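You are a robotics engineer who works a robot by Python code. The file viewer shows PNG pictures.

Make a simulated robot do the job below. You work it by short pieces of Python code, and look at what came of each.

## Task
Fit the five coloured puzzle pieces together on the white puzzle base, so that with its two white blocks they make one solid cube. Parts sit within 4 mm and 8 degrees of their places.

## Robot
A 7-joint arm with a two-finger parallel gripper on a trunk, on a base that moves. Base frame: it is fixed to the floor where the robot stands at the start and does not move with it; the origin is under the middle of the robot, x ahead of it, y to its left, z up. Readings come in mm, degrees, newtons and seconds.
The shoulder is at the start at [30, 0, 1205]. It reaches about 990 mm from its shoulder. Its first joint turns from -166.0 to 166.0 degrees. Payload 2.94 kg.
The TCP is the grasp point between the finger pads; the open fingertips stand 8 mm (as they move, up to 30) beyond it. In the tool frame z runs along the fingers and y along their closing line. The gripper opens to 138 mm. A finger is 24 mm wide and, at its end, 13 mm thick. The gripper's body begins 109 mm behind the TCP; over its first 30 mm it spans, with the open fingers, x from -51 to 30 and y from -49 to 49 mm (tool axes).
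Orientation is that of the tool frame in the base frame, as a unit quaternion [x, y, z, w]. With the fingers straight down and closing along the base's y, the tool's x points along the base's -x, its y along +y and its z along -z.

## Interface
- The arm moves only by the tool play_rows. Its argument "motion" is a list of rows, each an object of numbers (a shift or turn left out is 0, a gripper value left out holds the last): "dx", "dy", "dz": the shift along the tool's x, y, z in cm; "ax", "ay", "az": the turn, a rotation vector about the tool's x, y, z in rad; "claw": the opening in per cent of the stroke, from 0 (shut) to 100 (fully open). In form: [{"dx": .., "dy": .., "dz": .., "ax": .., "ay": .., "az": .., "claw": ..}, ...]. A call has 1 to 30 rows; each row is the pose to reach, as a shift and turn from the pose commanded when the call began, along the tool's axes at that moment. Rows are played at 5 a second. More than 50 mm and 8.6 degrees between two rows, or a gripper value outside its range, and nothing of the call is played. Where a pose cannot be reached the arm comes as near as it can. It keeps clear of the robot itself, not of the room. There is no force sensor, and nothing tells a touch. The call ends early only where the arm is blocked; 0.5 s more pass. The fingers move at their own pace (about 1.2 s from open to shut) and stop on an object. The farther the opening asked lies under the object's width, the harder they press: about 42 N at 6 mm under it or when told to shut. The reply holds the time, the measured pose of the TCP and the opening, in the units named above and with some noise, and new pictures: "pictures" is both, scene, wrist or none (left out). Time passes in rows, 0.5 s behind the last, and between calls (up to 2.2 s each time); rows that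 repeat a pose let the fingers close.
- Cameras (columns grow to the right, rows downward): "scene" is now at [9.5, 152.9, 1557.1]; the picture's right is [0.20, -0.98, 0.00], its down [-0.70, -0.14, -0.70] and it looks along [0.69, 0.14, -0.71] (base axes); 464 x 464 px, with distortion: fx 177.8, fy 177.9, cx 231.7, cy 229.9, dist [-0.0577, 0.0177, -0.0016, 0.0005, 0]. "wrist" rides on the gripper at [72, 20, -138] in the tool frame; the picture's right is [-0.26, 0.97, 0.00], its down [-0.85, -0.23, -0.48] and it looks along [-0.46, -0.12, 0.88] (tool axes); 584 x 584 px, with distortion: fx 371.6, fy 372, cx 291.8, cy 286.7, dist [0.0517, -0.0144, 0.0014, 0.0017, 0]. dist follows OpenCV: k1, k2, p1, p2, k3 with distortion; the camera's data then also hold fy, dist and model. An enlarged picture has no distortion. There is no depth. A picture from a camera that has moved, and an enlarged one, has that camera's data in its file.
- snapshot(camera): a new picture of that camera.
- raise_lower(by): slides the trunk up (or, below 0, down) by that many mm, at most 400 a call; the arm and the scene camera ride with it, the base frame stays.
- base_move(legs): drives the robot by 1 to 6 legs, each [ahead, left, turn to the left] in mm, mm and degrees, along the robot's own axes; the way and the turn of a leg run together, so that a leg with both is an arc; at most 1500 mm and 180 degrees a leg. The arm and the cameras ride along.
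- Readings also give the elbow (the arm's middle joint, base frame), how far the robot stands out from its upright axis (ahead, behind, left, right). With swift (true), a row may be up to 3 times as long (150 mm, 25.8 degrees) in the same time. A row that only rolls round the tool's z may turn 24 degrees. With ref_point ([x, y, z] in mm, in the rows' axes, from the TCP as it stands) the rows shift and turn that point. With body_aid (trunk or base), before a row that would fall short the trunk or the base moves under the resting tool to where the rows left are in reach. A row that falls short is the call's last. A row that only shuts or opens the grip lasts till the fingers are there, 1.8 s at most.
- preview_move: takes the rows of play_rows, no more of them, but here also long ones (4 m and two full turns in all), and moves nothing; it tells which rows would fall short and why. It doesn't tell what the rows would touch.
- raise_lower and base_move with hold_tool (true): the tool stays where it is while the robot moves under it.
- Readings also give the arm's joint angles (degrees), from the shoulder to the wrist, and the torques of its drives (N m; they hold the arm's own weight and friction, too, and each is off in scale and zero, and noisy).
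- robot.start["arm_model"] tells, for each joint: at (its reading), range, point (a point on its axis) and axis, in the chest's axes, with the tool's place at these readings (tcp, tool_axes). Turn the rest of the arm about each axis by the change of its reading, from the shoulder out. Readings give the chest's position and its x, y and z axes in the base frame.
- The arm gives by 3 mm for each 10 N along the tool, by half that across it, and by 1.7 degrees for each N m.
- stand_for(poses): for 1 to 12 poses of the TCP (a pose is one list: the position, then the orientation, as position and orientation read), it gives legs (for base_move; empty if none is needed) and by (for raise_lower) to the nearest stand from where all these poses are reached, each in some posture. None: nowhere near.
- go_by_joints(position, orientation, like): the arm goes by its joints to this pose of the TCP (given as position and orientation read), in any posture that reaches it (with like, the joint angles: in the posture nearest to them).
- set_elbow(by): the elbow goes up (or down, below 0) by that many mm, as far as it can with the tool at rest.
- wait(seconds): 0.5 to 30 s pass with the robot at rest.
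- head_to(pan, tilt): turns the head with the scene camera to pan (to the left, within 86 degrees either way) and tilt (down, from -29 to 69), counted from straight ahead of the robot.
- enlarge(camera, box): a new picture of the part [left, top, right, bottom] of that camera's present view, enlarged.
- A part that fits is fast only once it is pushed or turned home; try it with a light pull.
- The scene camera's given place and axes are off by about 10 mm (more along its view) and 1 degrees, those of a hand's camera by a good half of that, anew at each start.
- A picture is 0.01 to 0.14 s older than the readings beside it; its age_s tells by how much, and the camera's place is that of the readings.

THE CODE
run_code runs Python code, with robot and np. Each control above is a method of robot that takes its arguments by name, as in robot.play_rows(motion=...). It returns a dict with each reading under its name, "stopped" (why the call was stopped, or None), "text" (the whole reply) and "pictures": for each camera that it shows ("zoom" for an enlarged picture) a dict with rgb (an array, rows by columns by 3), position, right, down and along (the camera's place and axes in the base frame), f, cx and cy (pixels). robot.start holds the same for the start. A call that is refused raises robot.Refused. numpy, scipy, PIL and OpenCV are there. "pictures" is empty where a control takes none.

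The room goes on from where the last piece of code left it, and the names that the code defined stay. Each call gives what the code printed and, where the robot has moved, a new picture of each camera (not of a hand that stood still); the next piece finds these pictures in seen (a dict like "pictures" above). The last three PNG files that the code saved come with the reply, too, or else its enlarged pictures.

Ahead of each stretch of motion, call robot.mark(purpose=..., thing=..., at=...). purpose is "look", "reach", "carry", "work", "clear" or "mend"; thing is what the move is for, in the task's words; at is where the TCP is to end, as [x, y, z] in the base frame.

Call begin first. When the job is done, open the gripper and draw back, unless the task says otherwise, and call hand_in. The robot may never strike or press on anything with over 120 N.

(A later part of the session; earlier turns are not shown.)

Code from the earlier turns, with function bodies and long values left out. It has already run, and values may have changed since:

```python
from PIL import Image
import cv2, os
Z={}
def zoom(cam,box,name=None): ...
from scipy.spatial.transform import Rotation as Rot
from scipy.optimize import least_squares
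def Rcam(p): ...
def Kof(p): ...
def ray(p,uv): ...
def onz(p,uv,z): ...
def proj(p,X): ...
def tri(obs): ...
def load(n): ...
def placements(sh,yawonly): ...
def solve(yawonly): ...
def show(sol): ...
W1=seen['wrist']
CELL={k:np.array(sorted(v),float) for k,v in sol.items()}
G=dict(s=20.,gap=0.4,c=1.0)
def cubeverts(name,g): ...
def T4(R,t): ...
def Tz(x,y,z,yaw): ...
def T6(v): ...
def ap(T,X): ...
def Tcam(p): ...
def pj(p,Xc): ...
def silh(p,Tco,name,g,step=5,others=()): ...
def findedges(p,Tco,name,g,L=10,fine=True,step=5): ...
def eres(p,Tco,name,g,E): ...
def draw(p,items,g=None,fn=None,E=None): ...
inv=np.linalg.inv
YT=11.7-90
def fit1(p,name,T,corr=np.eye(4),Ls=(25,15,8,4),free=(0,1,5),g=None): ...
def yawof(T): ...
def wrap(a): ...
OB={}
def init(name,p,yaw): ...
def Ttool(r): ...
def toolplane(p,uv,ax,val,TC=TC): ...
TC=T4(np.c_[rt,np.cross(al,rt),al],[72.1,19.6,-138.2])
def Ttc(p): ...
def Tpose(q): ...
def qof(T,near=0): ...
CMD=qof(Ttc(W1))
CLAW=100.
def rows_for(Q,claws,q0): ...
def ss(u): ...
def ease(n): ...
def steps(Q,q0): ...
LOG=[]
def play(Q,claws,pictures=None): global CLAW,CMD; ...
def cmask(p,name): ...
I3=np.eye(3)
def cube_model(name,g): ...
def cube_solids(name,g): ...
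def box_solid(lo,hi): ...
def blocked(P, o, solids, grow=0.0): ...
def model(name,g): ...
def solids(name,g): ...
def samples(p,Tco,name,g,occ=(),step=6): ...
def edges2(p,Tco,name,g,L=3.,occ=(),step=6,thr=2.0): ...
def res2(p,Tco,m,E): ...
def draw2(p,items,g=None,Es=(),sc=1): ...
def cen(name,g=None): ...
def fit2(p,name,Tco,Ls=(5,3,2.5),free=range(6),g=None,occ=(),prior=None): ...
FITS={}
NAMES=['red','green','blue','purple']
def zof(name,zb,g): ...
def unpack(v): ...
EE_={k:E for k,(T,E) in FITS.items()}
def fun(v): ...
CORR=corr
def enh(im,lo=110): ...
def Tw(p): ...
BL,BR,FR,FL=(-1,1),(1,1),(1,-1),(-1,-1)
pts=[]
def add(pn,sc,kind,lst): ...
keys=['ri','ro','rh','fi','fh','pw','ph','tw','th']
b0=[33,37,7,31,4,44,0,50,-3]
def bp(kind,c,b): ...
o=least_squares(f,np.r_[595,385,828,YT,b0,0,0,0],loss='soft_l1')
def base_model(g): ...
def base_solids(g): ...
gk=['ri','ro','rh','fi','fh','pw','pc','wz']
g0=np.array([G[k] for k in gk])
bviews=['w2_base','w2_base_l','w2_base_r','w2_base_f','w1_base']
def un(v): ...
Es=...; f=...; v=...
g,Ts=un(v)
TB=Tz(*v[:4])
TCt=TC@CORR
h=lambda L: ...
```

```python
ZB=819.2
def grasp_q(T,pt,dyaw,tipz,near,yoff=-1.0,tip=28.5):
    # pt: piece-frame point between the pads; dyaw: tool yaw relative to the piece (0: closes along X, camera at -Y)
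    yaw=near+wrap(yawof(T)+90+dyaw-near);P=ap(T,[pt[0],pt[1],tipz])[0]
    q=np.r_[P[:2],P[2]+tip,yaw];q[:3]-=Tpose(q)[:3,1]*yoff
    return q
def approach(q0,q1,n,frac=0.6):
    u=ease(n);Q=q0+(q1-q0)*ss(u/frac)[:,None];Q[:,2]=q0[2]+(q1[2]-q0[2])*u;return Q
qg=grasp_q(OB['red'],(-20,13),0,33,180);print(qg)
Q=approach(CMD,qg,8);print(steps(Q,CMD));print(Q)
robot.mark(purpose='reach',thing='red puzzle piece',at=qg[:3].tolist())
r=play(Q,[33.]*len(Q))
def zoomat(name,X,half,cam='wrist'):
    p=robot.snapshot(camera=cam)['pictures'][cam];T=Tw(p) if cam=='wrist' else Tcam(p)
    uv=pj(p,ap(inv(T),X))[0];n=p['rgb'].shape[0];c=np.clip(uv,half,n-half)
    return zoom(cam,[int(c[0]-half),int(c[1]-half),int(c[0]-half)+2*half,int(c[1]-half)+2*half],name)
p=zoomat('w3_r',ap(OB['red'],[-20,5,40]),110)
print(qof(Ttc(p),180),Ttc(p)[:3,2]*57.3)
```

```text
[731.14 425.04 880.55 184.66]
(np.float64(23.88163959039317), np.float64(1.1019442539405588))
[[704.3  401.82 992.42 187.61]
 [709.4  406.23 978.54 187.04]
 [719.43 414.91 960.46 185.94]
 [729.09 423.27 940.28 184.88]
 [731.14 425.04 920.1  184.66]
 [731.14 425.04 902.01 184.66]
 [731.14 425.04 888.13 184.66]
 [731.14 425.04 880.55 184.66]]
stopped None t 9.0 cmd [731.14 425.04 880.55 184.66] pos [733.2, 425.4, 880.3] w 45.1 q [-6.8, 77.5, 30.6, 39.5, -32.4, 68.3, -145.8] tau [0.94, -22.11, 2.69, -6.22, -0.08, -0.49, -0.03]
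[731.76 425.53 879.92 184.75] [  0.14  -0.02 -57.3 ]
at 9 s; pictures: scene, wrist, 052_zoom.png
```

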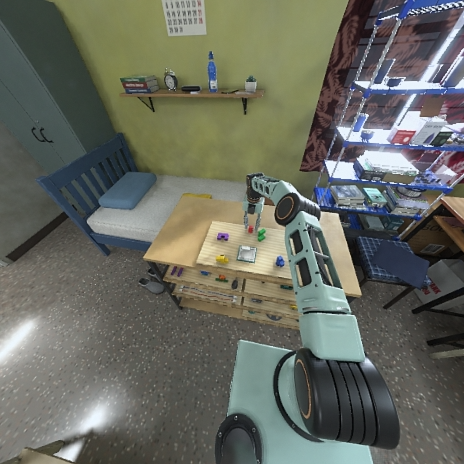

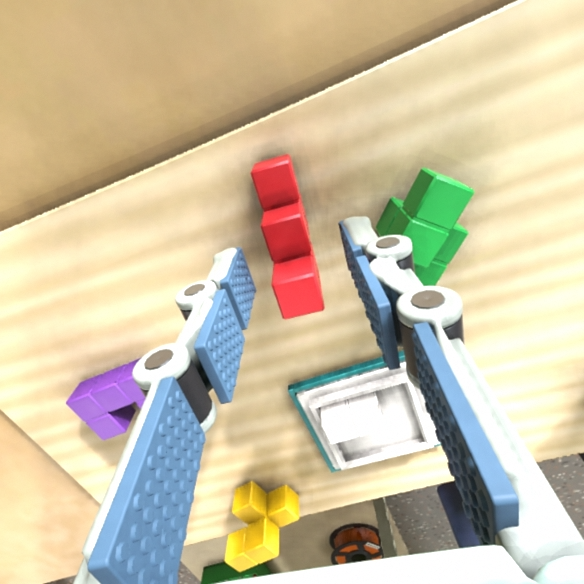

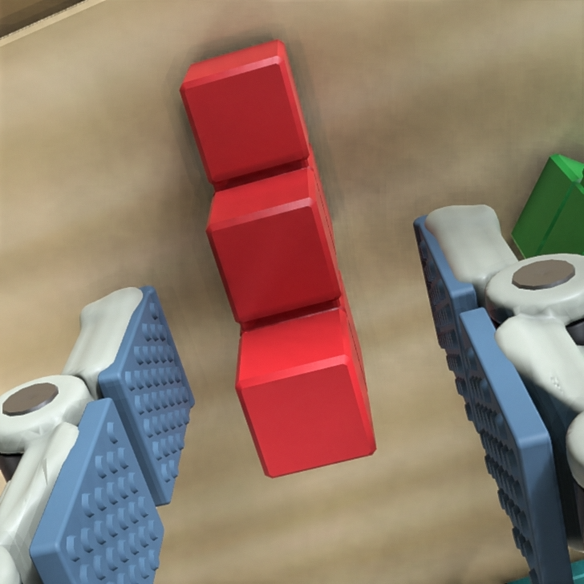

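```python
def track(p,name,T,Ls=(12,7,4,2.5),occ=(),prior=None):
    Tco,E,e=fit2(p,name,inv(Tw(p))@T,Ls=Ls,occ=occ,prior=prior);return Tw(p)@Tco,Tco,E,e
def desc(T): return 'xyz %s yaw %.2f tilt %s'%(T[:3,3],wrap(yawof(T)-YT),T[:2,2]*57.3)
p=Z['w3_r'];T,e,n=fit1(p,'red',OB['red'],CORR,Ls=(25,15,8,4),free=(0,1,2,5));T,Tco,E,e=track(p,'red',T,Ls=(4,2.5));FITS['red','w3_r']=(Tco,E)
print(desc(T),e,len(E));print(desc(OB['red']))
print('grasp pt in tool',ap(TCt@Tco,[-20,13,33]))
im1=draw2(p,[('red',Tco)])
p=zoom('wrist',[210,470,320,580],'w3_y');ZB=819.2
T=init('yellow',p,15);T,e,n=fit1(p,'yellow',T,CORR,Ls=(40,25,15,8),free=(0,1,5));T,Tco,E,e=track(p,'yellow',T,Ls=(6,4,2.5));OB['yellow']=T;FITS['yellow','w3_y']=(Tco,E)
print(desc(T),e,len(E));im2=draw2(p,[('yellow',Tco)])
p=zoom('wrist',[280,335,450,505],'w3_base');T,Tco,E,e=track(p,'base',TB);print(desc(T),e,len(E));print(desc(TB));FITS['base','w3_base']=(Tco,E)
im3=draw2(p,[('base',Tco)])
Image.fromarray(np.hstack([im1,im2,im3])).save('fit.png')
a=zoom('scene',[236,207,268,239],'s3');Image.fromarray(cv2.resize(a['rgb'],None,fx=2,fy=2,interpolation=cv2.INTER_CUBIC)).save('a.png')
```

```text
xyz [742.88 449.06 818.89] yaw 173.01 tilt [-0.18 -0.01] 0.13576000684931622 500
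xyz [742.43 447.01 819.05] yaw 172.96 tilt [-0.07  0.04]
grasp pt in tool [[-0.15 -2.55 28.07]]
xyz [514.14 505.13 819.11] yaw 12.95 tilt [-0.02  0.08] 0.11765618877399042 734
xyz [588.04 397.6  828.95] yaw -1.09 tilt [-0.53 -0.57] 0.3471520427252124 912
xyz [585.   396.32 827.22] yaw -0.70 tilt [ 0. -0.]
at 9 s; pictures: fit.png, a.png
```

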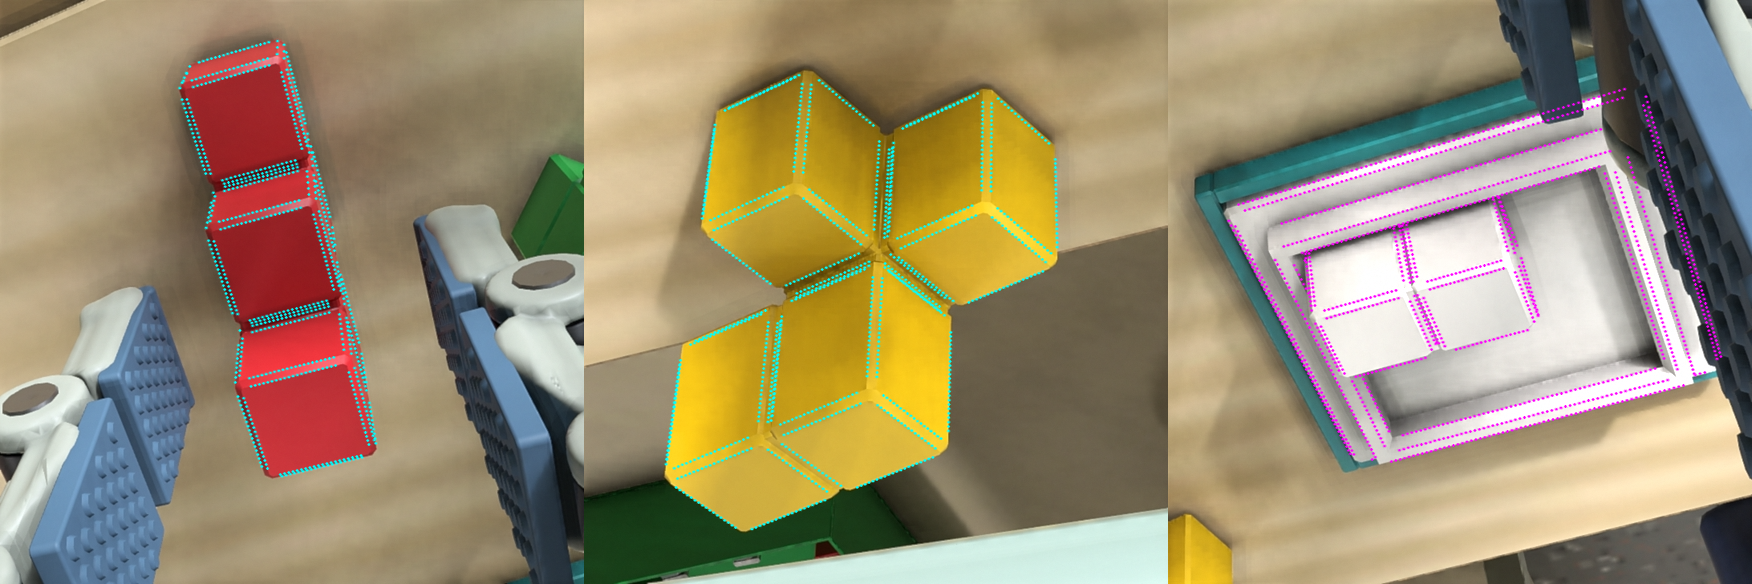

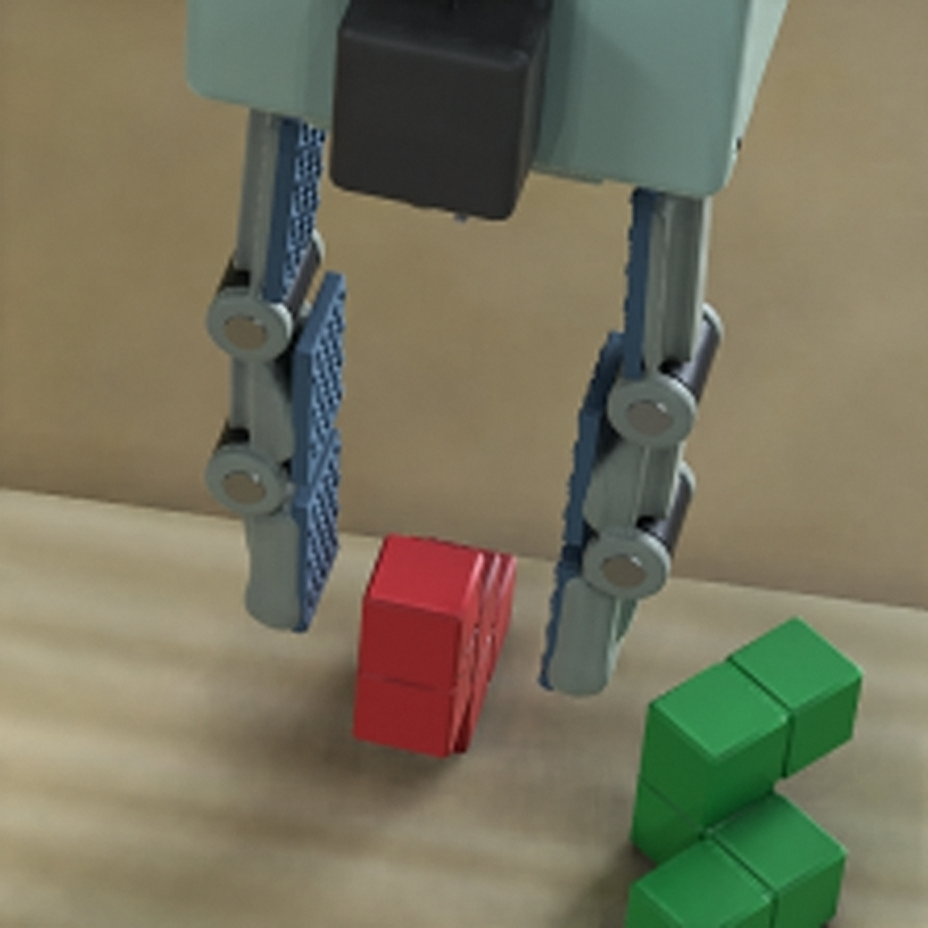

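```python
for k in Z:
    if k[:2]=='w1': Z[k]['cmd']=qof(Ttc(W1))
    if k[:2]=='w2': Z[k]['cmd']=LOG[0][0]
    if k[:2]=='w3': Z[k]['cmd']=LOG[1][0]
_zoom=zoom
def zoom(cam,box,name=None):
    p=_zoom(cam,box,name);p['cmd']=CMD.copy();return p
def Tw(p): return Tpose(p.get('cmd',CMD))@TC@CORR
pc=lambda mm: mm/1.38
q=CMD.copy();q[:3]+=Tpose(CMD)[:3,1]*-1.1;q[2]-=6
Q=[CMD+(q-CMD)*.6,q,q,q,q];cl=[pc(38),pc(28),pc(14),pc(14),pc(14)]
robot.mark(purpose='reach',thing='red puzzle piece',at=q[:3].tolist())
r=play(Q,cl)
p=zoomat('w4_r',ap(OB['red'],[-20,5,40]),110)
T,e,n=fit1(p,'red',Tw(p)@inv(Tw(Z['w3_r']))@T4(I3,[0,0,0])@Tw(Z['w3_r'])@inv(Tw(p))@Tw(Z['w3_r'])@FITS['red','w3_r'][0],inv(Tcam(p))@Tw(p),Ls=(25,15,8,4),free=(0,1,2,5))
T,Tco,E,e=track(p,'red',T,Ls=(6,4,2.5));FITS['red','w4_r']=(Tco,E)
print(desc(T),e,len(E));print(desc(Tw(Z['w3_r'])@FITS['red','w3_r'][0]))
print('grasp pt in tool',ap(TCt@Tco,[-20,13,33]))
Image.fromarray(draw2(p,[('red',Tco)],sc=2)).save('fit.png')
a=zoom('scene',[236,207,268,239],'s4');Image.fromarray(cv2.resize(a['rgb'],None,fx=2,fy=2,interpolation=cv2.INTER_CUBIC)).save('a.png')
```

```text
stopped None t 10.5 cmd [731.05 426.14 874.55 184.66] pos [732.3, 426.6, 873.5] w 19.6 q [-7.0, 78.2, 30.5, 39.1, -32.4, 68.0, -145.8] tau [0.7, -21.94, 2.55, -6.36, -0.05, -0.42, -0.05]
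xyz [742.7  448.15 819.53] yaw 172.39 tilt [-0.16 -0.17] 0.1695058446899398 469
xyz [742.15 448.57 819.5 ] yaw 172.92 tilt [-0.04 -0.03]
grasp pt in tool [[ 0.1  -1.04 22.11]]
at 11 s; pictures: scene, wrist, fit.png, a.png
```

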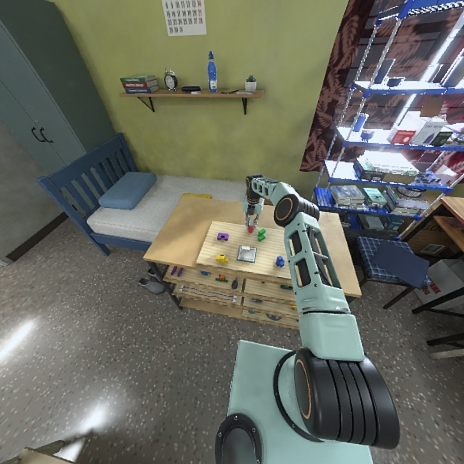

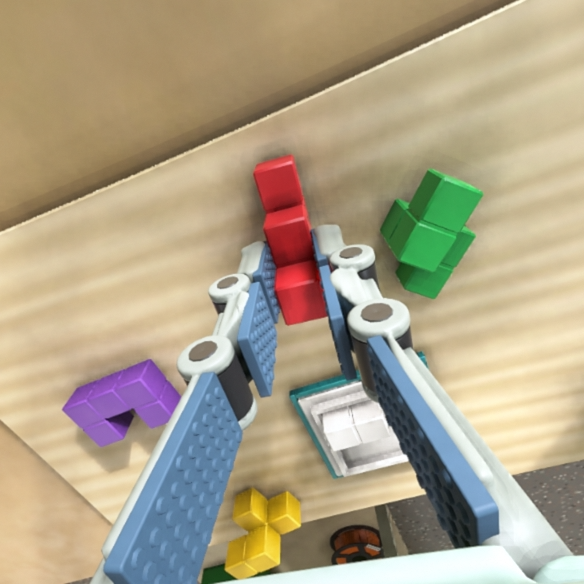

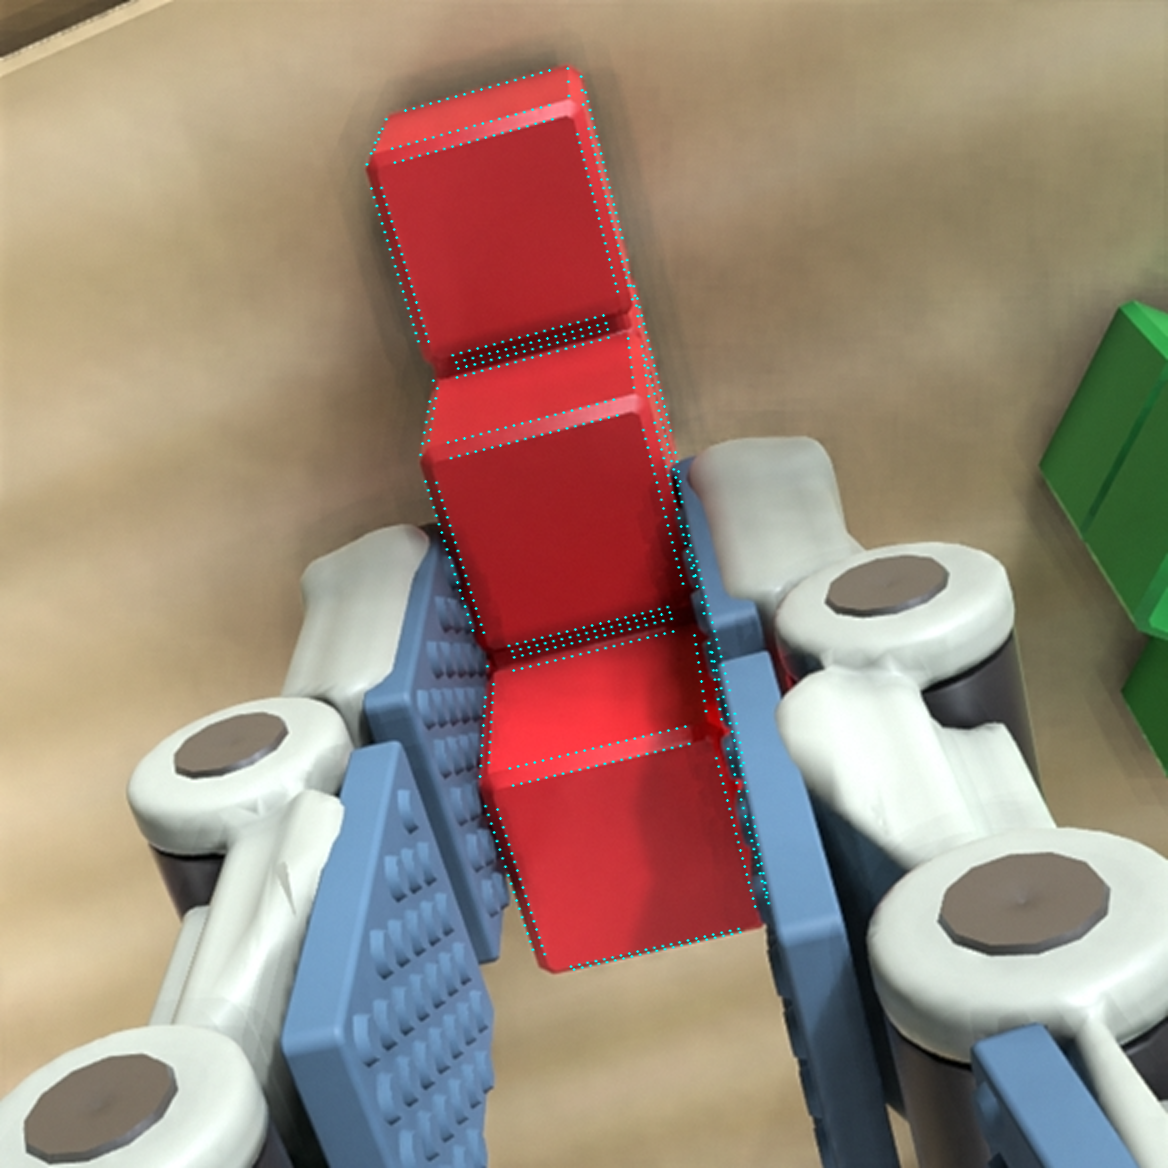

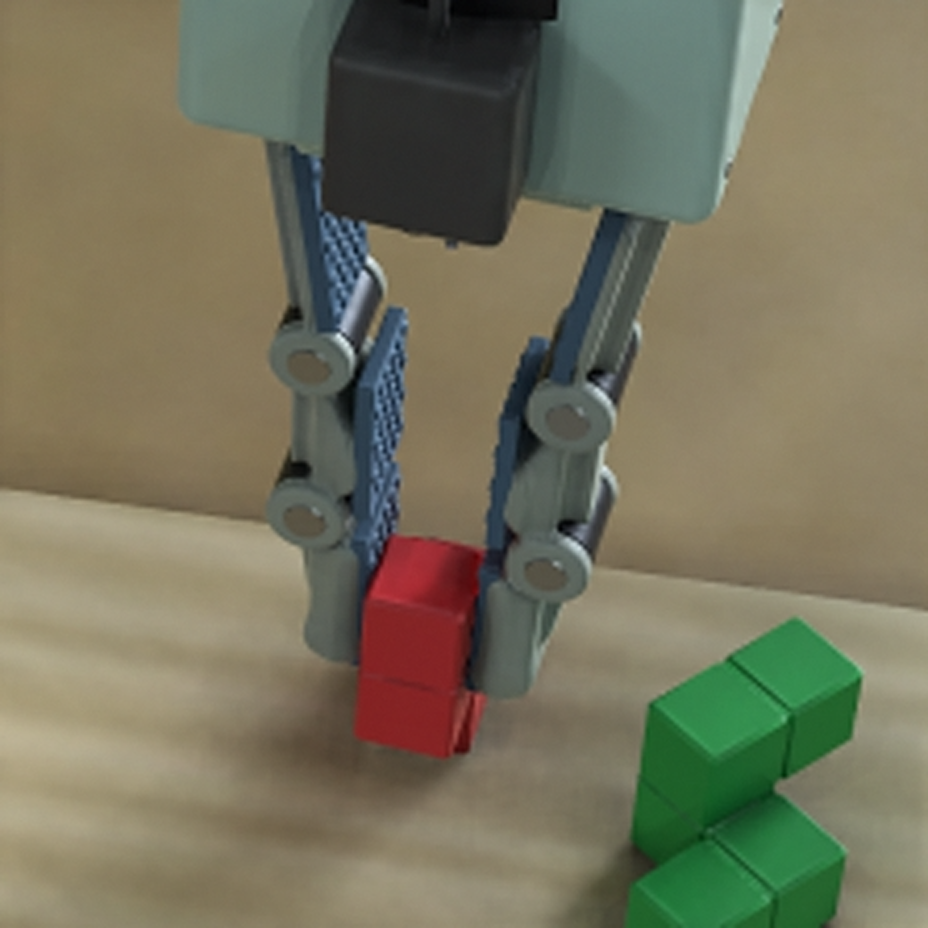

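```python
TB=Tw(Z['w2_base'])@Ts['w2_base'];print(desc(TB));TB=Tz(*TB[:3,3],yawof(TB))
for n in NAMES[1:]:
    p=Z['w2_'+n[0]];Tco,E,e=fit2(p,n,inv(Tcam(p)@CORR)@OB[n],Ls=(2.5,));FITS[n,'w2_'+n[0]]=(Tco,E);OB[n]=Tw(p)@Tco
OB['yellow']=Tw(Z['w3_y'])@FITS['yellow','w3_y'][0]
def trap(n,ramp=3.):
    w=np.minimum(1,np.minimum(np.arange(1,n+1),np.arange(n,0,-1))/ramp);return np.cumsum(w)/w.sum()
def hop(q0,q1,zs,up=2,down=1,nup=5,ndown=5,vmax=32,wmax=8.3,nmin=6):
    # rise, cross and sink in one flowing arc
    m=nmin
    while True:
        du=np.diff(np.r_[0,trap(m)]).max()
        if du*np.linalg.norm((q1-q0)[:2])<=vmax and du*abs(q1[3]-q0[3])<=wmax: break
        m+=1
    u=np.r_[np.zeros(up),trap(m),np.ones(down)];n=len(u);k=np.arange(1,n+1)
    Q=q0+(q1-q0)*u[:,None]
    Q[:,2]=q0[2]+(zs-q0[2])*ss(k/nup)+(q1[2]-zs)*ss((k-(n-ndown))/ndown)
    return Q
def place_q(Tgoal,Tto,near,dz=0.):
    q=qof(Tgoal@inv(Tto),near)
    return q
def place_q(Tgoal,name,Tto,near,dz=0.):
    # level tool; the piece's centre and yaw go to the goal
    q=qof(Tgoal@inv(Tto),near);c=cen(name)[:3,3]
    q[:3]+=ap(Tgoal,c)[0]-ap(Tpose(q)@Tto,c)[0];q[2]+=dz;return q
Tto=TCt@FITS['red','w4_r'][0]
qh=place_q(TB,'red',Tto,10,27);print(qh)
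Q=hop(CMD,qh,CMD[2]+58);print(len(Q),steps(Q,CMD));print(Q[:6],Q[-6:])
print(robot.preview_move(motion=rows_for(Q,[CLAW]*len(Q),CMD))['text'])
```

```text
xyz [584.87 397.71 827.31] yaw -0.62 tilt [ 0.11 -0.14]
[593.69 420.89 909.39  11.65]
26 (np.float64(17.306106733898872), np.float64(8.23835327654119))
[[731.05 426.14 880.58 184.66]
 [731.05 426.14 894.97 184.66]
 [728.87 426.06 912.14 181.91]
 [724.51 425.89 926.52 176.42]
 [717.97 425.64 932.55 168.18]
 [711.43 425.39 932.55 159.94]] [[613.31 421.64 932.55  36.37]
 [606.77 421.39 930.14  28.13]
 [600.23 421.14 924.4   19.89]
 [595.87 420.98 917.54  14.4 ]
 [593.69 420.89 911.8   11.65]
 [593.69 420.89 909.39  11.65]]
every row is in reach
at 11 s; pictures: scene, wrist
```

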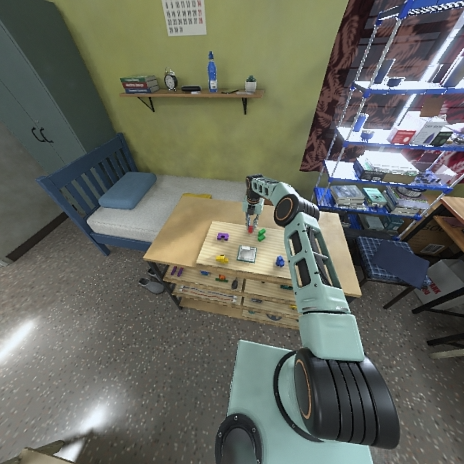

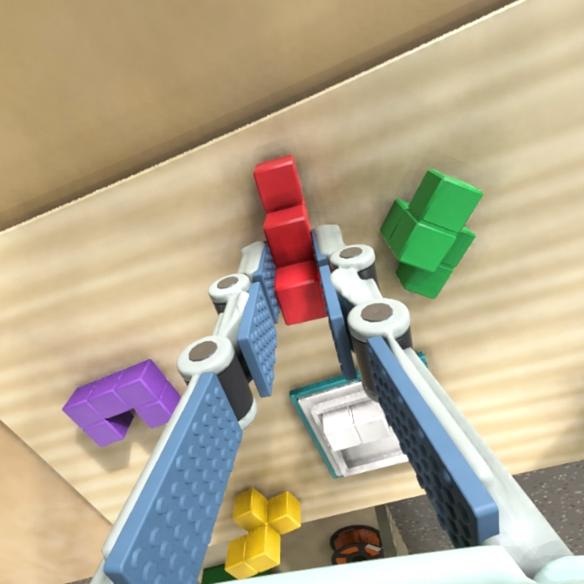

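```python
robot.mark(purpose='carry',thing='red puzzle piece',at=[float(qh[0]),float(qh[1]),float(qh[2]-27)])
r=play(Q,[CLAW]*len(Q))
p=zoom('wrist',[200,110,430,340],'w5')
print(qof(Ttc(p),0),Ttc(p)[:3,2]*57.3)
Tco,E,e=fit2(p,'red',FITS['red','w4_r'][0]);FITS['red','w5']=(Tco,E);print('red',desc(Tw(p)@Tco),e,len(E));print(desc(Tw(p)@FITS['red','w4_r'][0]))
Image.fromarray(draw2(p,[('red',Tco),('base',inv(Tw(p))@TB)],sc=2)).save('fit.png')
```

```text
stopped None t 16.1 cmd [593.69 420.89 909.39  11.65] pos [593.9, 421.0, 909.0] w 19.6 q [-25.0, 50.7, -3.4, 84.7, 3.9, 44.7, 20.1] tau [0.99, -18.69, -0.47, -5.68, -0.04, -0.43, -0.1]
[593.38 420.61 909.79  11.58] [ -0.16   0.01 -57.3 ]
red xyz [584.77 397.58 854.  ] yaw -0.68 tilt [0.3  0.24] 0.2493231884133615 462
xyz [584.8  397.63 854.37] yaw -0.62 tilt [0.14 0.19]
at 16 s; pictures: scene, wrist, fit.png
```

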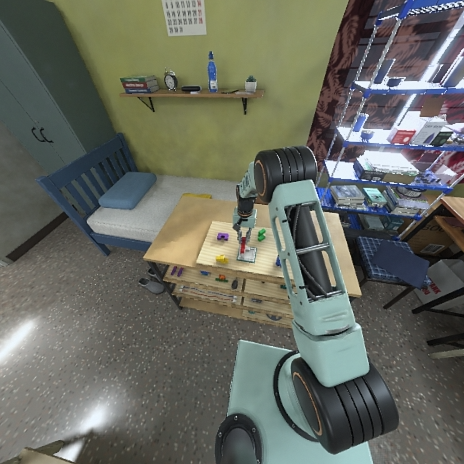

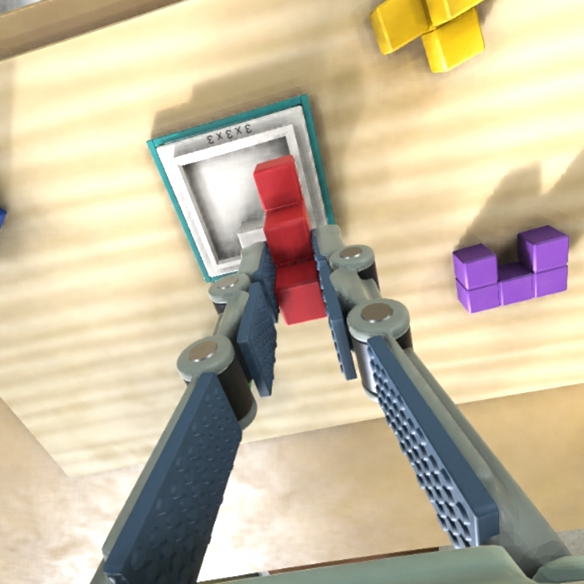

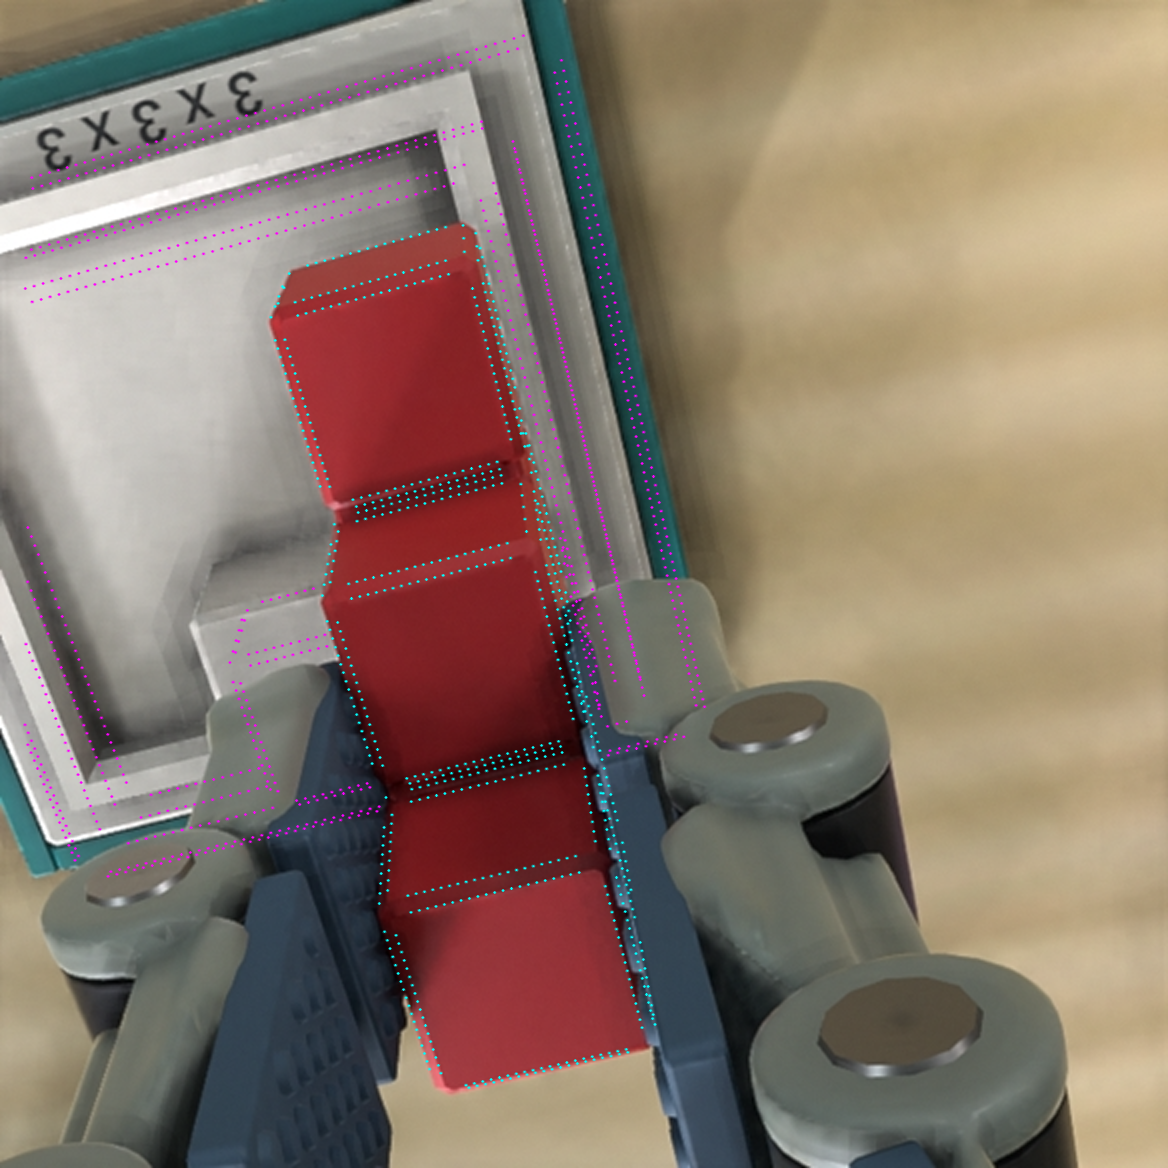

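```python
def fingers(w):
    # occluders in the camera frame
    so=[]
    for s in(-1,1):
        for (y0,y1,x,z0,z1) in[(-0.5,15.5,13.5,-12,24),(-0.5,25,15.5,-60,-3),(2,34,17,-110,-45)]:
            ys=sorted([s*(w/2+y0)-1.2,s*(w/2+y1)-1.2]);so.append(box_solid([-x+2.5,ys[0],z0],[x+2.5,ys[1],z1]))
    return (inv(TCt0),so)
TCt0=TCt.copy()
def pnp(p,Tco,name,P,uv,free=(0,1,2,5)):
    free=list(free)
    def mk(v):
        w=np.zeros(6);w[free]=v;return Tco@T6(w)
    o=least_squares(lambda v:(pj(p,ap(mk(v),P))-uv).ravel(),np.zeros(len(free)));return mk(o.x)
p=Z['w5'];Tb=pnp(p,inv(Tw(p))@TB,'base',np.array([(-35,-35,6),(-30.2,-30.2,4),(30.2,30.2,4),(41.5,41.5,-.5)]),h([(470,72),(437,130),(87,781),(50,845)]))
pb=zoom('wrist',[138,84,346,292],'w5_base');occ=[(FITS['red','w5'][0],solids('red',G)),fingers(19.6)]
Tb,E,e=fit2(pb,'base',Tb,Ls=(6,4,2.5,2.5),occ=occ);FITS['base','w5_base']=(Tb,E);print(desc(Tw(pb)@Tb),e,len(E))
print('red in base',(inv(Tb)@FITS['red','w5'][0])[:3,3],np.degrees(Rot.from_matrix((inv(Tb)@FITS['red','w5'][0])[:3,:3]).as_rotvec()))
im1=draw2(pb,[('base',Tb),('red',FITS['red','w5'][0])],sc=1.5)
dT=inv(Tb)  # camera in base
pp=zoom('wrist',[440,200,580,340],'w5_p');T0=Tb@inv(TB)@OB['purple']
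T,e,n=fit1(pp,'purple',Tw(pp)@T0,inv(Tcam(pp))@Tw(pp),Ls=(25,15,8,4),free=(0,1,2,5));T,Tco,E,e=track(pp,'purple',T,Ls=(4,2.5));FITS['purple','w5_p']=(Tco,E);print(desc(T),e,len(E),'|',desc(OB['purple']))
im2=draw2(pp,[('purple',Tco)],sc=1.5)
Image.fromarray(np.hstack([im1,im2])).save('fit.png')
a=zoom('scene',[230,234,262,266],'s5');Image.fromarray(cv2.resize(a['rgb'],None,fx=2,fy=2,interpolation=cv2.INTER_CUBIC)).save('a.png')
```

```text
xyz [579.75 393.93 826.62] yaw -0.65 tilt [0.08 0.06] 0.24387081478449701 656
red in base [-2.6   5.58 27.4 ] [-0.25 -0.13 -0.04]
xyz [625.78 552.37 779.25] yaw -177.95 tilt [0.15 0.19] 0.1689831258064402 730 | xyz [631.59 555.9  780.06] yaw -177.78 tilt [-0.23  0.18]
at 16 s; pictures: fit.png, a.png
```

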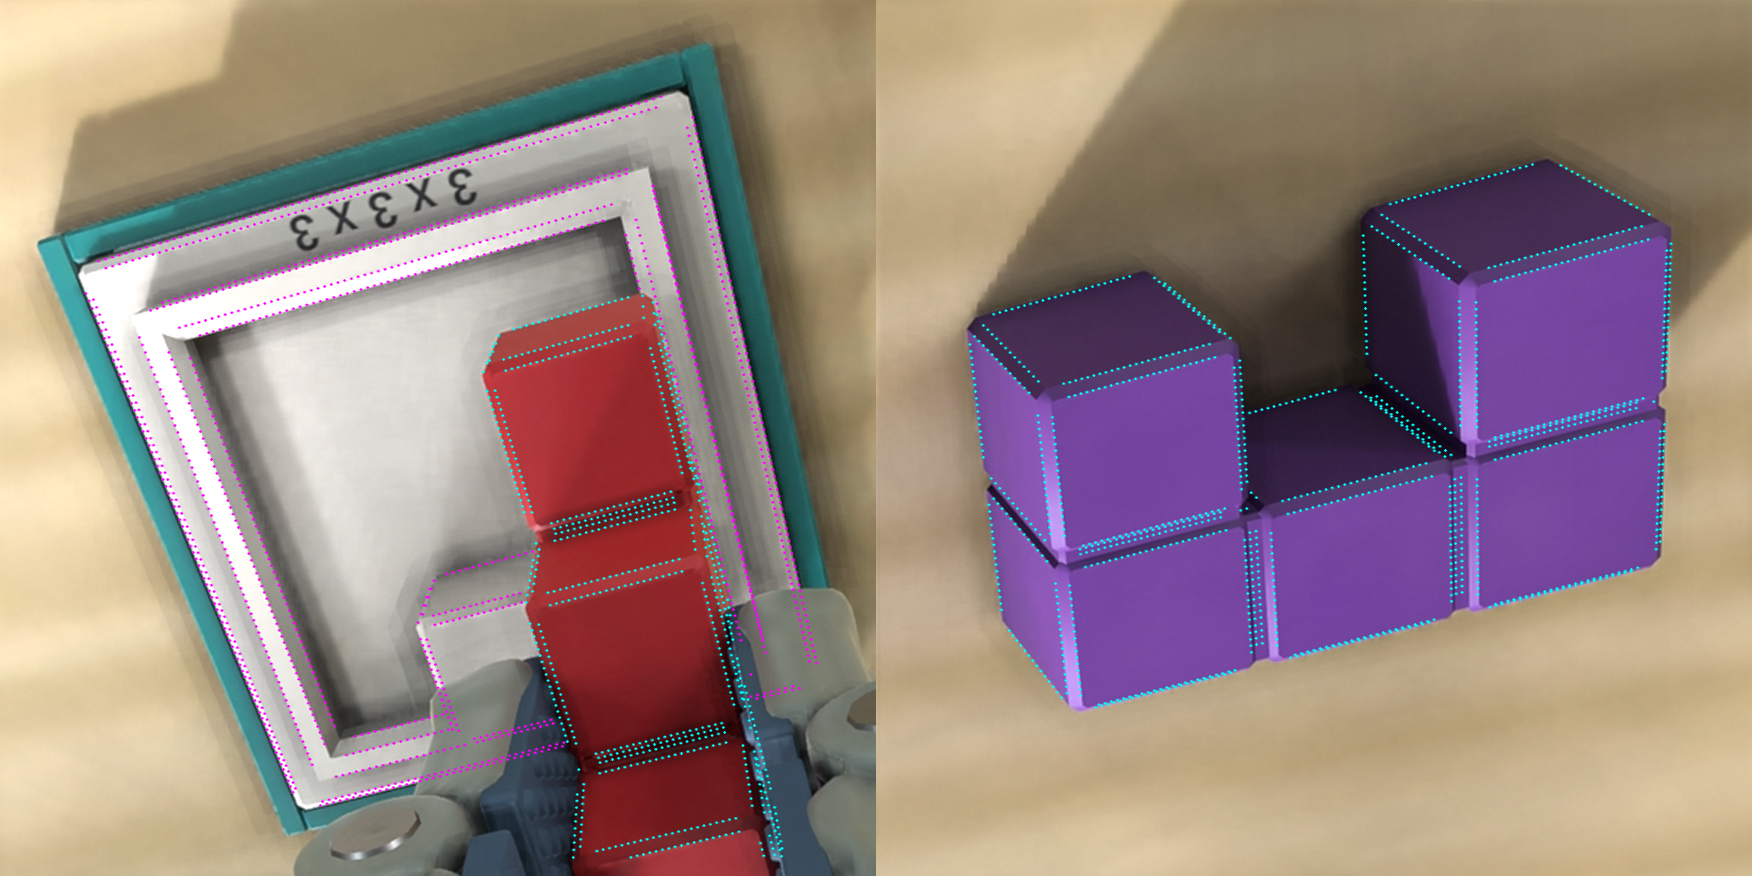

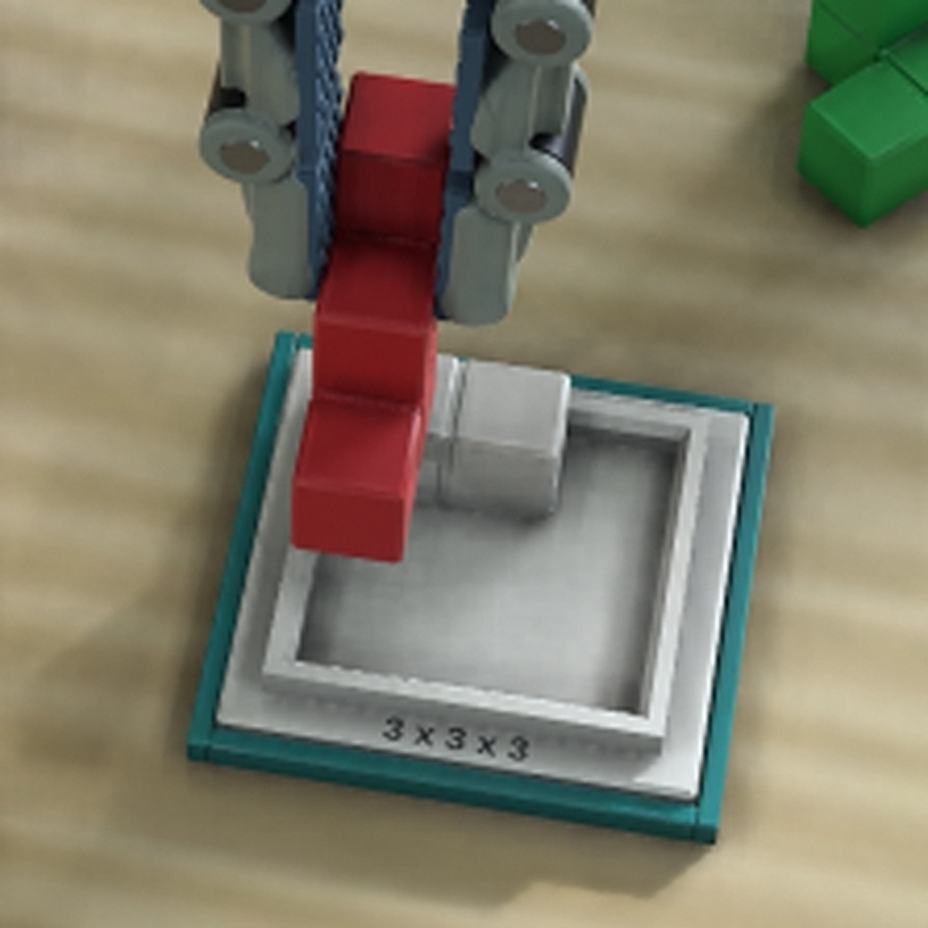

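```python
for pn in ('w2_base','w2_base_f'): FITS['base',pn]=(Ts[pn],Es[pn])
def BA(keys,OB0,corr0,sig=(0.3,0.05),geo=True):
    names=sorted({k[0] for k in keys});vs=sorted({k[1].split('_')[0] for k in keys})
    v0=np.r_[G['gap'],G['c'],G['wz'],np.zeros(6),np.zeros(2),np.concatenate([np.r_[OB0[n][:3,3],yawof(OB0[n])] for n in names]),np.zeros(6*len(vs))]
    i0=11+4*len(names)
    def un(v):
        g=dict(G)
        if geo: g.update(gap=v[0],c=v[1],wz=v[2])
        corr=corr0@T6(v[3:9]);ob={n:Tz(*v[11+4*i:15+4*i]) for i,n in enumerate(names)}
        nz={k:v[i0+6*i:i0+6*i+6] for i,k in enumerate(vs)}
        return g,corr,ob,nz
    def tco(k,v,corr,ob,nz):
        p=Z[k[1]];Tt=Tpose(p['cmd']);Tt[:3,:3]=T6([0,0,0,v[9],v[10],0])[:3,:3]@Tt[:3,:3]
        return inv(Tt@T6(nz[k[1].split('_')[0]])@TC@corr)@ob[k[0]]
    def f(v):
        g,corr,ob,nz=un(v);ms={n:model(n,g) for n in names}
        R=np.concatenate([res2(Z[k[1]],tco(k,v,corr,ob,nz),ms[k[0]],FITS[k][1]) for k in keys])
        R=np.sign(R)*np.sqrt(np.log1p((R/.6)**2))*0.25
        return np.r_[R,(v[:3]-v0[:3])/1,v[3:6]/4,v[6:9]/.5,v[9:11]/.15,(v[i0:].reshape(-1,6)/np.repeat(sig,3)).ravel()]
    o=least_squares(f,v0,x_scale='jac');v=o.x;g,corr,ob,nz=un(v)
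    print('geo',v[:3],'dcorr',v[3:9],'tilt',v[9:11],'cam',(TC@corr)[:3,3]);print('sd',np.sqrt(np.diag(inv(o.jac.T@o.jac)))[:11])
    for k in vs: print(k,nz[k])
    for n in names: print(n,desc(ob[n]))
    print({k:np.median(np.abs(res2(Z[k[1]],tco(k,v,corr,ob,nz),model(k[0],g),FITS[k][1]))).round(2).item() for k in keys})
    return g,corr,ob
keys=[('red','w2_r'),('green','w2_g'),('blue','w2_b'),('purple','w2_p'),('base','w2_base'),('red','w3_r'),('yellow','w3_y'),('base','w5_base'),('purple','w5_p'),('green','w1_gr'),('blue','w1_b'),('red','w1_gr')]
for k in keys[-3:]: FITS[k]=(FITS[k][0],EE_[k])
OB['base']=TB
g2,corr2,ob2=BA(keys,OB,CORR)
```

```text
geo [0.6  1.01 0.16] dcorr [ 0.91  2.34  1.26  0.09  0.22 -0.42] tilt [-0.06 -0.05] cam [  69.17   15.54 -138.23]
sd [0.02 0.01 0.15 0.36 1.92 3.52 0.05 0.06 0.1  0.04 0.05]
w1 [ 0.15 -0.28  0.22  0.03  0.03 -0.05]
w2 [-0.19 -0.1  -0.18 -0.03  0.01  0.05]
w3 [ 0.19  0.09  0.23  0.03 -0.01 -0.01]
w5 [-0.16  0.29 -0.27 -0.03 -0.03  0.01]
base xyz [582.54 395.48 826.96] yaw -0.17 tilt [ 0. -0.]
blue xyz [586.15 203.77 819.39] yaw 127.78 tilt [0. 0.]
green xyz [727.34 367.88 799.32] yaw -42.36 tilt [ 0. -0.]
purple xyz [627.56 554.57 779.13] yaw -177.42 tilt [0. 0.]
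red xyz [739.55 447.5  819.29] yaw 173.44 tilt [0. 0.]
yellow xyz [510.41 502.07 819.36] yaw 13.25 tilt [ 0. -0.]
{('red', 'w2_r'): 0.09, ('green', 'w2_g'): 0.14, ('blue', 'w2_b'): 0.12, ('purple', 'w2_p'): 0.16, ('base', 'w2_base'): 0.15, ('red', 'w3_r'): 0.16, ('yellow', 'w3_y'): 0.15, ('base', 'w5_base'): 0.24, ('purple', 'w5_p'): 0.14, ('green', 'w1_gr'): 0.24, ('blue', 'w1_b'): 0.38, ('red', 'w1_gr'): 0.25}
at 16 s; pictures: none, as the robot has not moved
```

```python
CORR=corr2;TCt=TC@CORR;OB.update(ob2);TB=OB['base'];G['wz']=0.2
def fingers(w):
    so=[]
    for s in(-1,1):
        for (y0,y1,x,z0,z1) in[(-0.5,15.5,13.5,-12,24),(-0.5,25,15.5,-60,-3),(2,34,17,-110,-45)]:
            ys=sorted([s*(w/2+y0)-1.,s*(w/2+y1)-1.]);so.append(box_solid([-x,ys[0],z0],[x,ys[1],z1]))
    return (inv(TCt),so)
def rel(Tb,Tp,name):
    T=inv(Tb)@Tp;c=cen(name)[:3,3]
    return 'offset %s rot %s'%(ap(T,c)[0]-c,np.degrees(Rot.from_matrix(T[:3,:3]).as_rotvec()))
Tb=FITS['base','w5_base'][0];Tp=FITS['red','w5'][0];print(rel(Tb,Tp,'red'))
TBn=Tpose(CMD)@TCt@Tb;print(desc(TBn))
qf=place_q(TBn@T4(I3,[0,0,0]),'red',TCt@Tp,10,0.0);print(CMD,qf)
def insert(q0,q1,lat,dn):
    Q=q0+(q1-q0)*np.array(lat)[:,None];Q[:,2]=q0[2]+(q1[2]-q0[2])*np.array(dn);return Q
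Q=insert(CMD,qf,[.45,.9,1,1,1,1,1,1],[.03,.08,.17,.33,.55,.76,.92,1])
robot.mark(purpose='carry',thing='red puzzle piece',at=qf[:3].tolist())
r=play(Q,[CLAW]*len(Q))
p=zoom('wrist',[200,110,430,340],'w6');Tp2,E,e=fit2(p,'red',Tp);FITS['red','w6']=(Tp2,E);print('slip',rel(Tp,Tp2,'red'),e)
pb=zoom('wrist',[125,105,360,340],'w6_base');Tb2,E,e=fit2(pb,'base',inv(Tw(pb))@TBn,Ls=(8,5,2.5,2.5),occ=[(Tp2,solids('red',G)),fingers(19.6)]);FITS['base','w6_base']=(Tb2,E)
print(desc(Tw(pb)@Tb2),e,len(E));print(rel(Tb2,Tp2,'red'))
Image.fromarray(np.hstack([draw2(pb,[('base',Tb2),('red',Tp2)],sc=1.5),cv2.resize(pb['rgb'],None,fx=1.5,fy=1.5)])).save('fit.png')
```

```text
offset [-2.65  5.71 27.33] rot [-0.25 -0.13 -0.04]
xyz [582.35 395.17 826.54] yaw -0.18 tilt [0.17 0.06]
[593.69 420.89 909.39  11.65] [588.54 417.12 882.08  11.69]
stopped None t 18.0 cmd [588.54 417.12 882.08  11.69] pos [589.6, 415.7, 881.3] w 19.6 q [-24.8, 52.9, -3.2, 86.0, 4.0, 41.3, 19.9] tau [0.75, -17.95, -0.45, -5.85, -0.02, -0.26, -0.09]
slip offset [ 0.01 -0.01  0.08] rot [ 0.05 -0.05 -0.02] 0.25617330333891974
xyz [582.64 395.48 826.85] yaw -0.14 tilt [-0.02  0.07] 0.18382514119641513 604
offset [ 0.28 -0.26 -0.23] rot [-0.38 -0.13 -0.06]
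at 18 s; pictures: scene, wrist, fit.png
```

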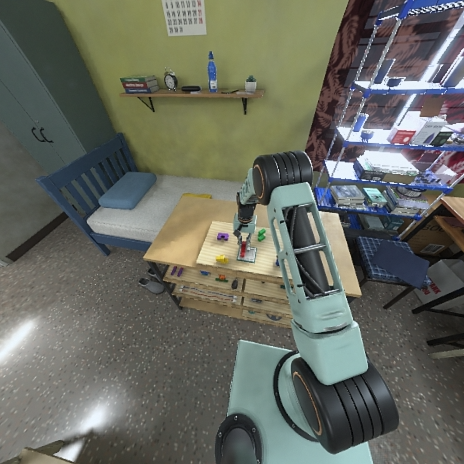

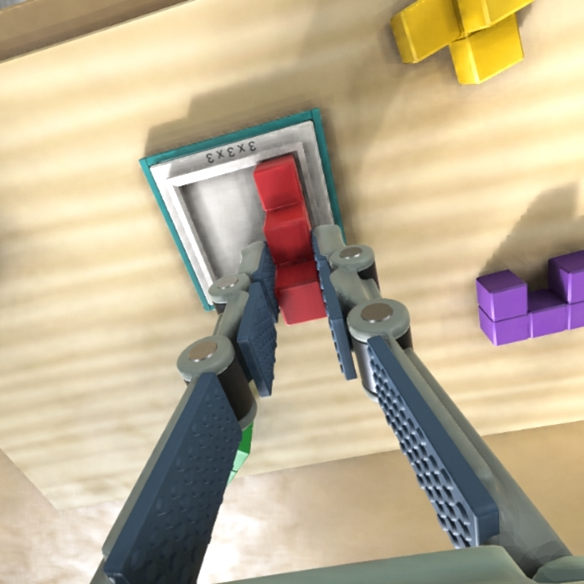

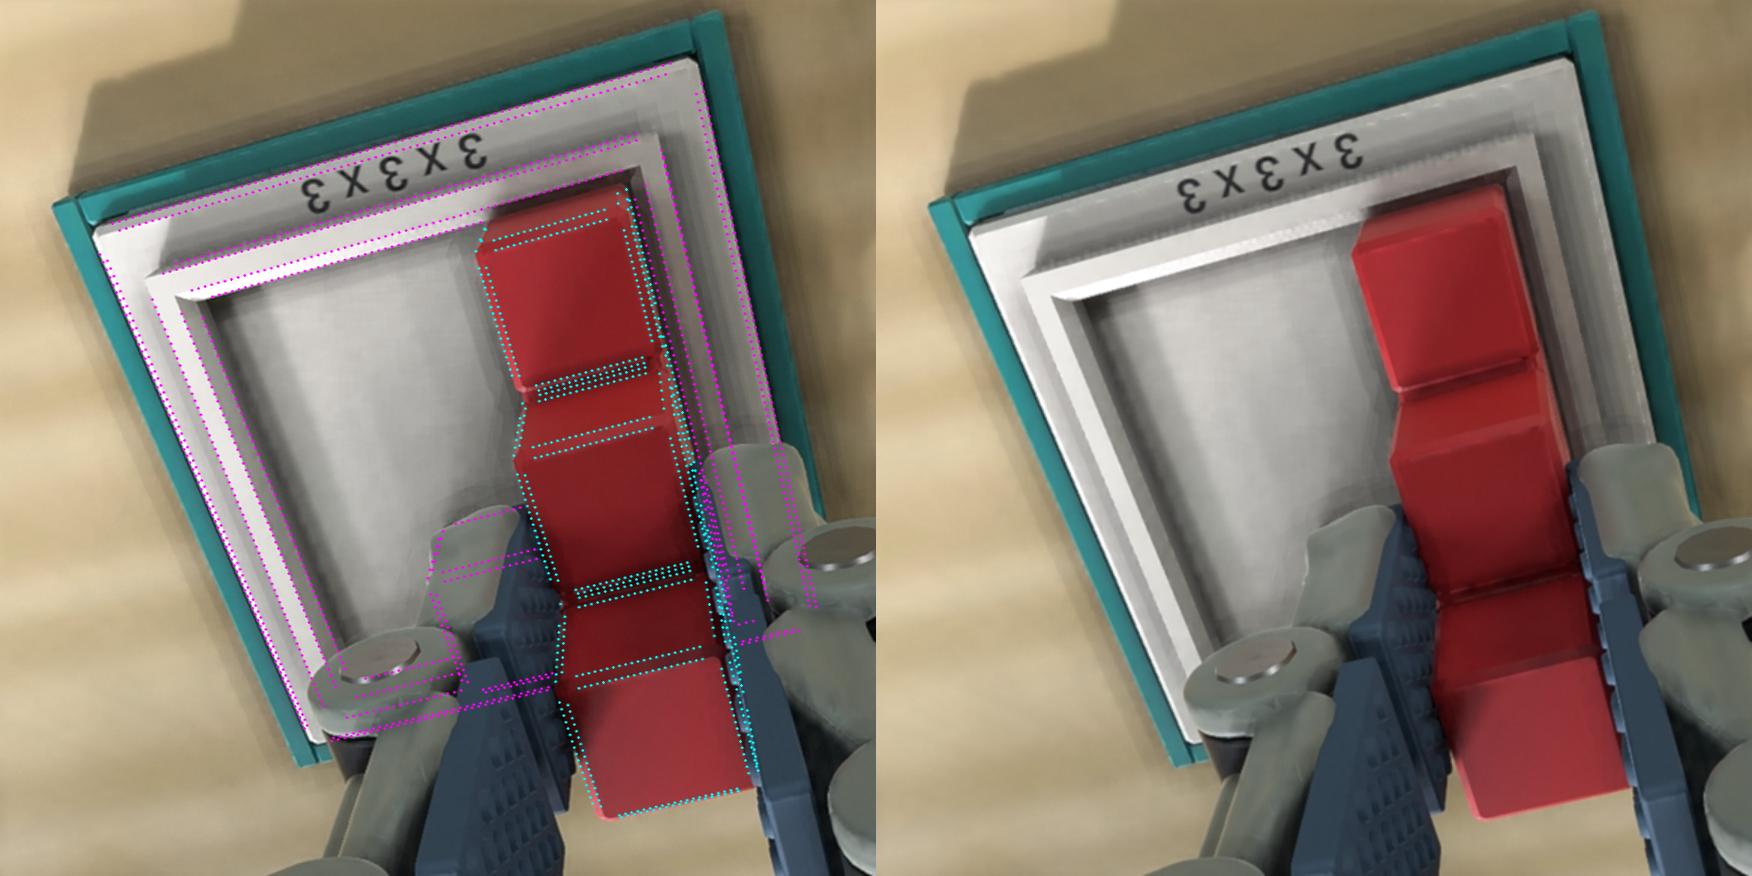

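```python
print(toolplane(Z['w4_r'],h([(441,522),(673,462)]),0,12,TCt),toolplane(Z['w2_f'],h([(216,253),(739,120)]),0,12,TCt))
p=zoom('wrist',[385,0,535,150],'w6_y')
T,e,n=fit1(p,'yellow',OB['yellow'],inv(Tcam(p))@Tw(p),Ls=(20,10,8,4),free=(0,1,5));T,Tco,E,e=track(p,'yellow',T,Ls=(4,2.5));print(desc(T),e,len(E),'|',desc(OB['yellow']))
FITS['yellow','w6_y']=(Tco,E)
Image.fromarray(draw2(p,[('yellow',Tco)])).save('fit.png')
def grasp_q(T,pt,dyaw,tipz,near,yoff=-1.0,tip=22.):
    yaw=near+wrap(yawof(T)+90+dyaw-near);P=ap(T,[pt[0],pt[1],tipz])[0]
    q=np.r_[P[:2],P[2]+tip,yaw];q[:3]-=Tpose(q)[:3,1]*yoff
    return q
qg=grasp_q(T,(-10,-23),0,25,20);print(qg)
Qh=hop(CMD,qg,930,up=3,down=3,nup=5,ndown=7)
Q=np.vstack([CMD,CMD,Qh]);cl=[pc(32),pc(34)]+[pc(34+30*ss((k-1)/5)) for k in range(len(Qh))]
print(np.c_[Q,np.array(cl)*1.38],steps(Q,CMD))
```

```text
[[ 12.   -10.35  20.79]
 [ 12.    10.05  21.04]] [[ 12.   -22.95  20.66]
 [ 12.    22.91  20.69]]
xyz [510.47 502.17 819.34] yaw 13.35 tilt [0.02 0.11] 0.17105503232768626 627 | xyz [510.41 502.07 819.36] yaw 13.25 tilt [ 0. -0.]
[484.99 502.45 866.35  25.05]
[[588.54 417.12 882.08  11.69  32.  ]
 [588.54 417.12 882.08  11.69  34.  ]
 [588.54 417.12 887.06  11.69  34.  ]
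 [588.54 417.12 898.95  11.69  34.  ]
 [588.54 417.12 913.13  11.69  37.12]
 [581.64 422.81 925.02  12.58  44.56]
 [567.83 434.19 930.    14.36  53.44]
 [547.12 451.25 930.    17.03  60.88]
 [526.41 468.32 926.47  19.7   64.  ]
 [505.7  485.38 917.38  22.38  64.  ]
 [491.89 496.76 904.95  24.16  64.  ]
 [484.99 502.45 891.4   25.05  64.  ]
 [484.99 502.45 878.97  25.05  64.  ]
 [484.99 502.45 869.88  25.05  64.  ]
 [484.99 502.45 866.35  25.05  64.  ]] (np.float64(28.333868408434412), np.float64(2.6721128629650863))
at 18 s; pictures: fit.png
```

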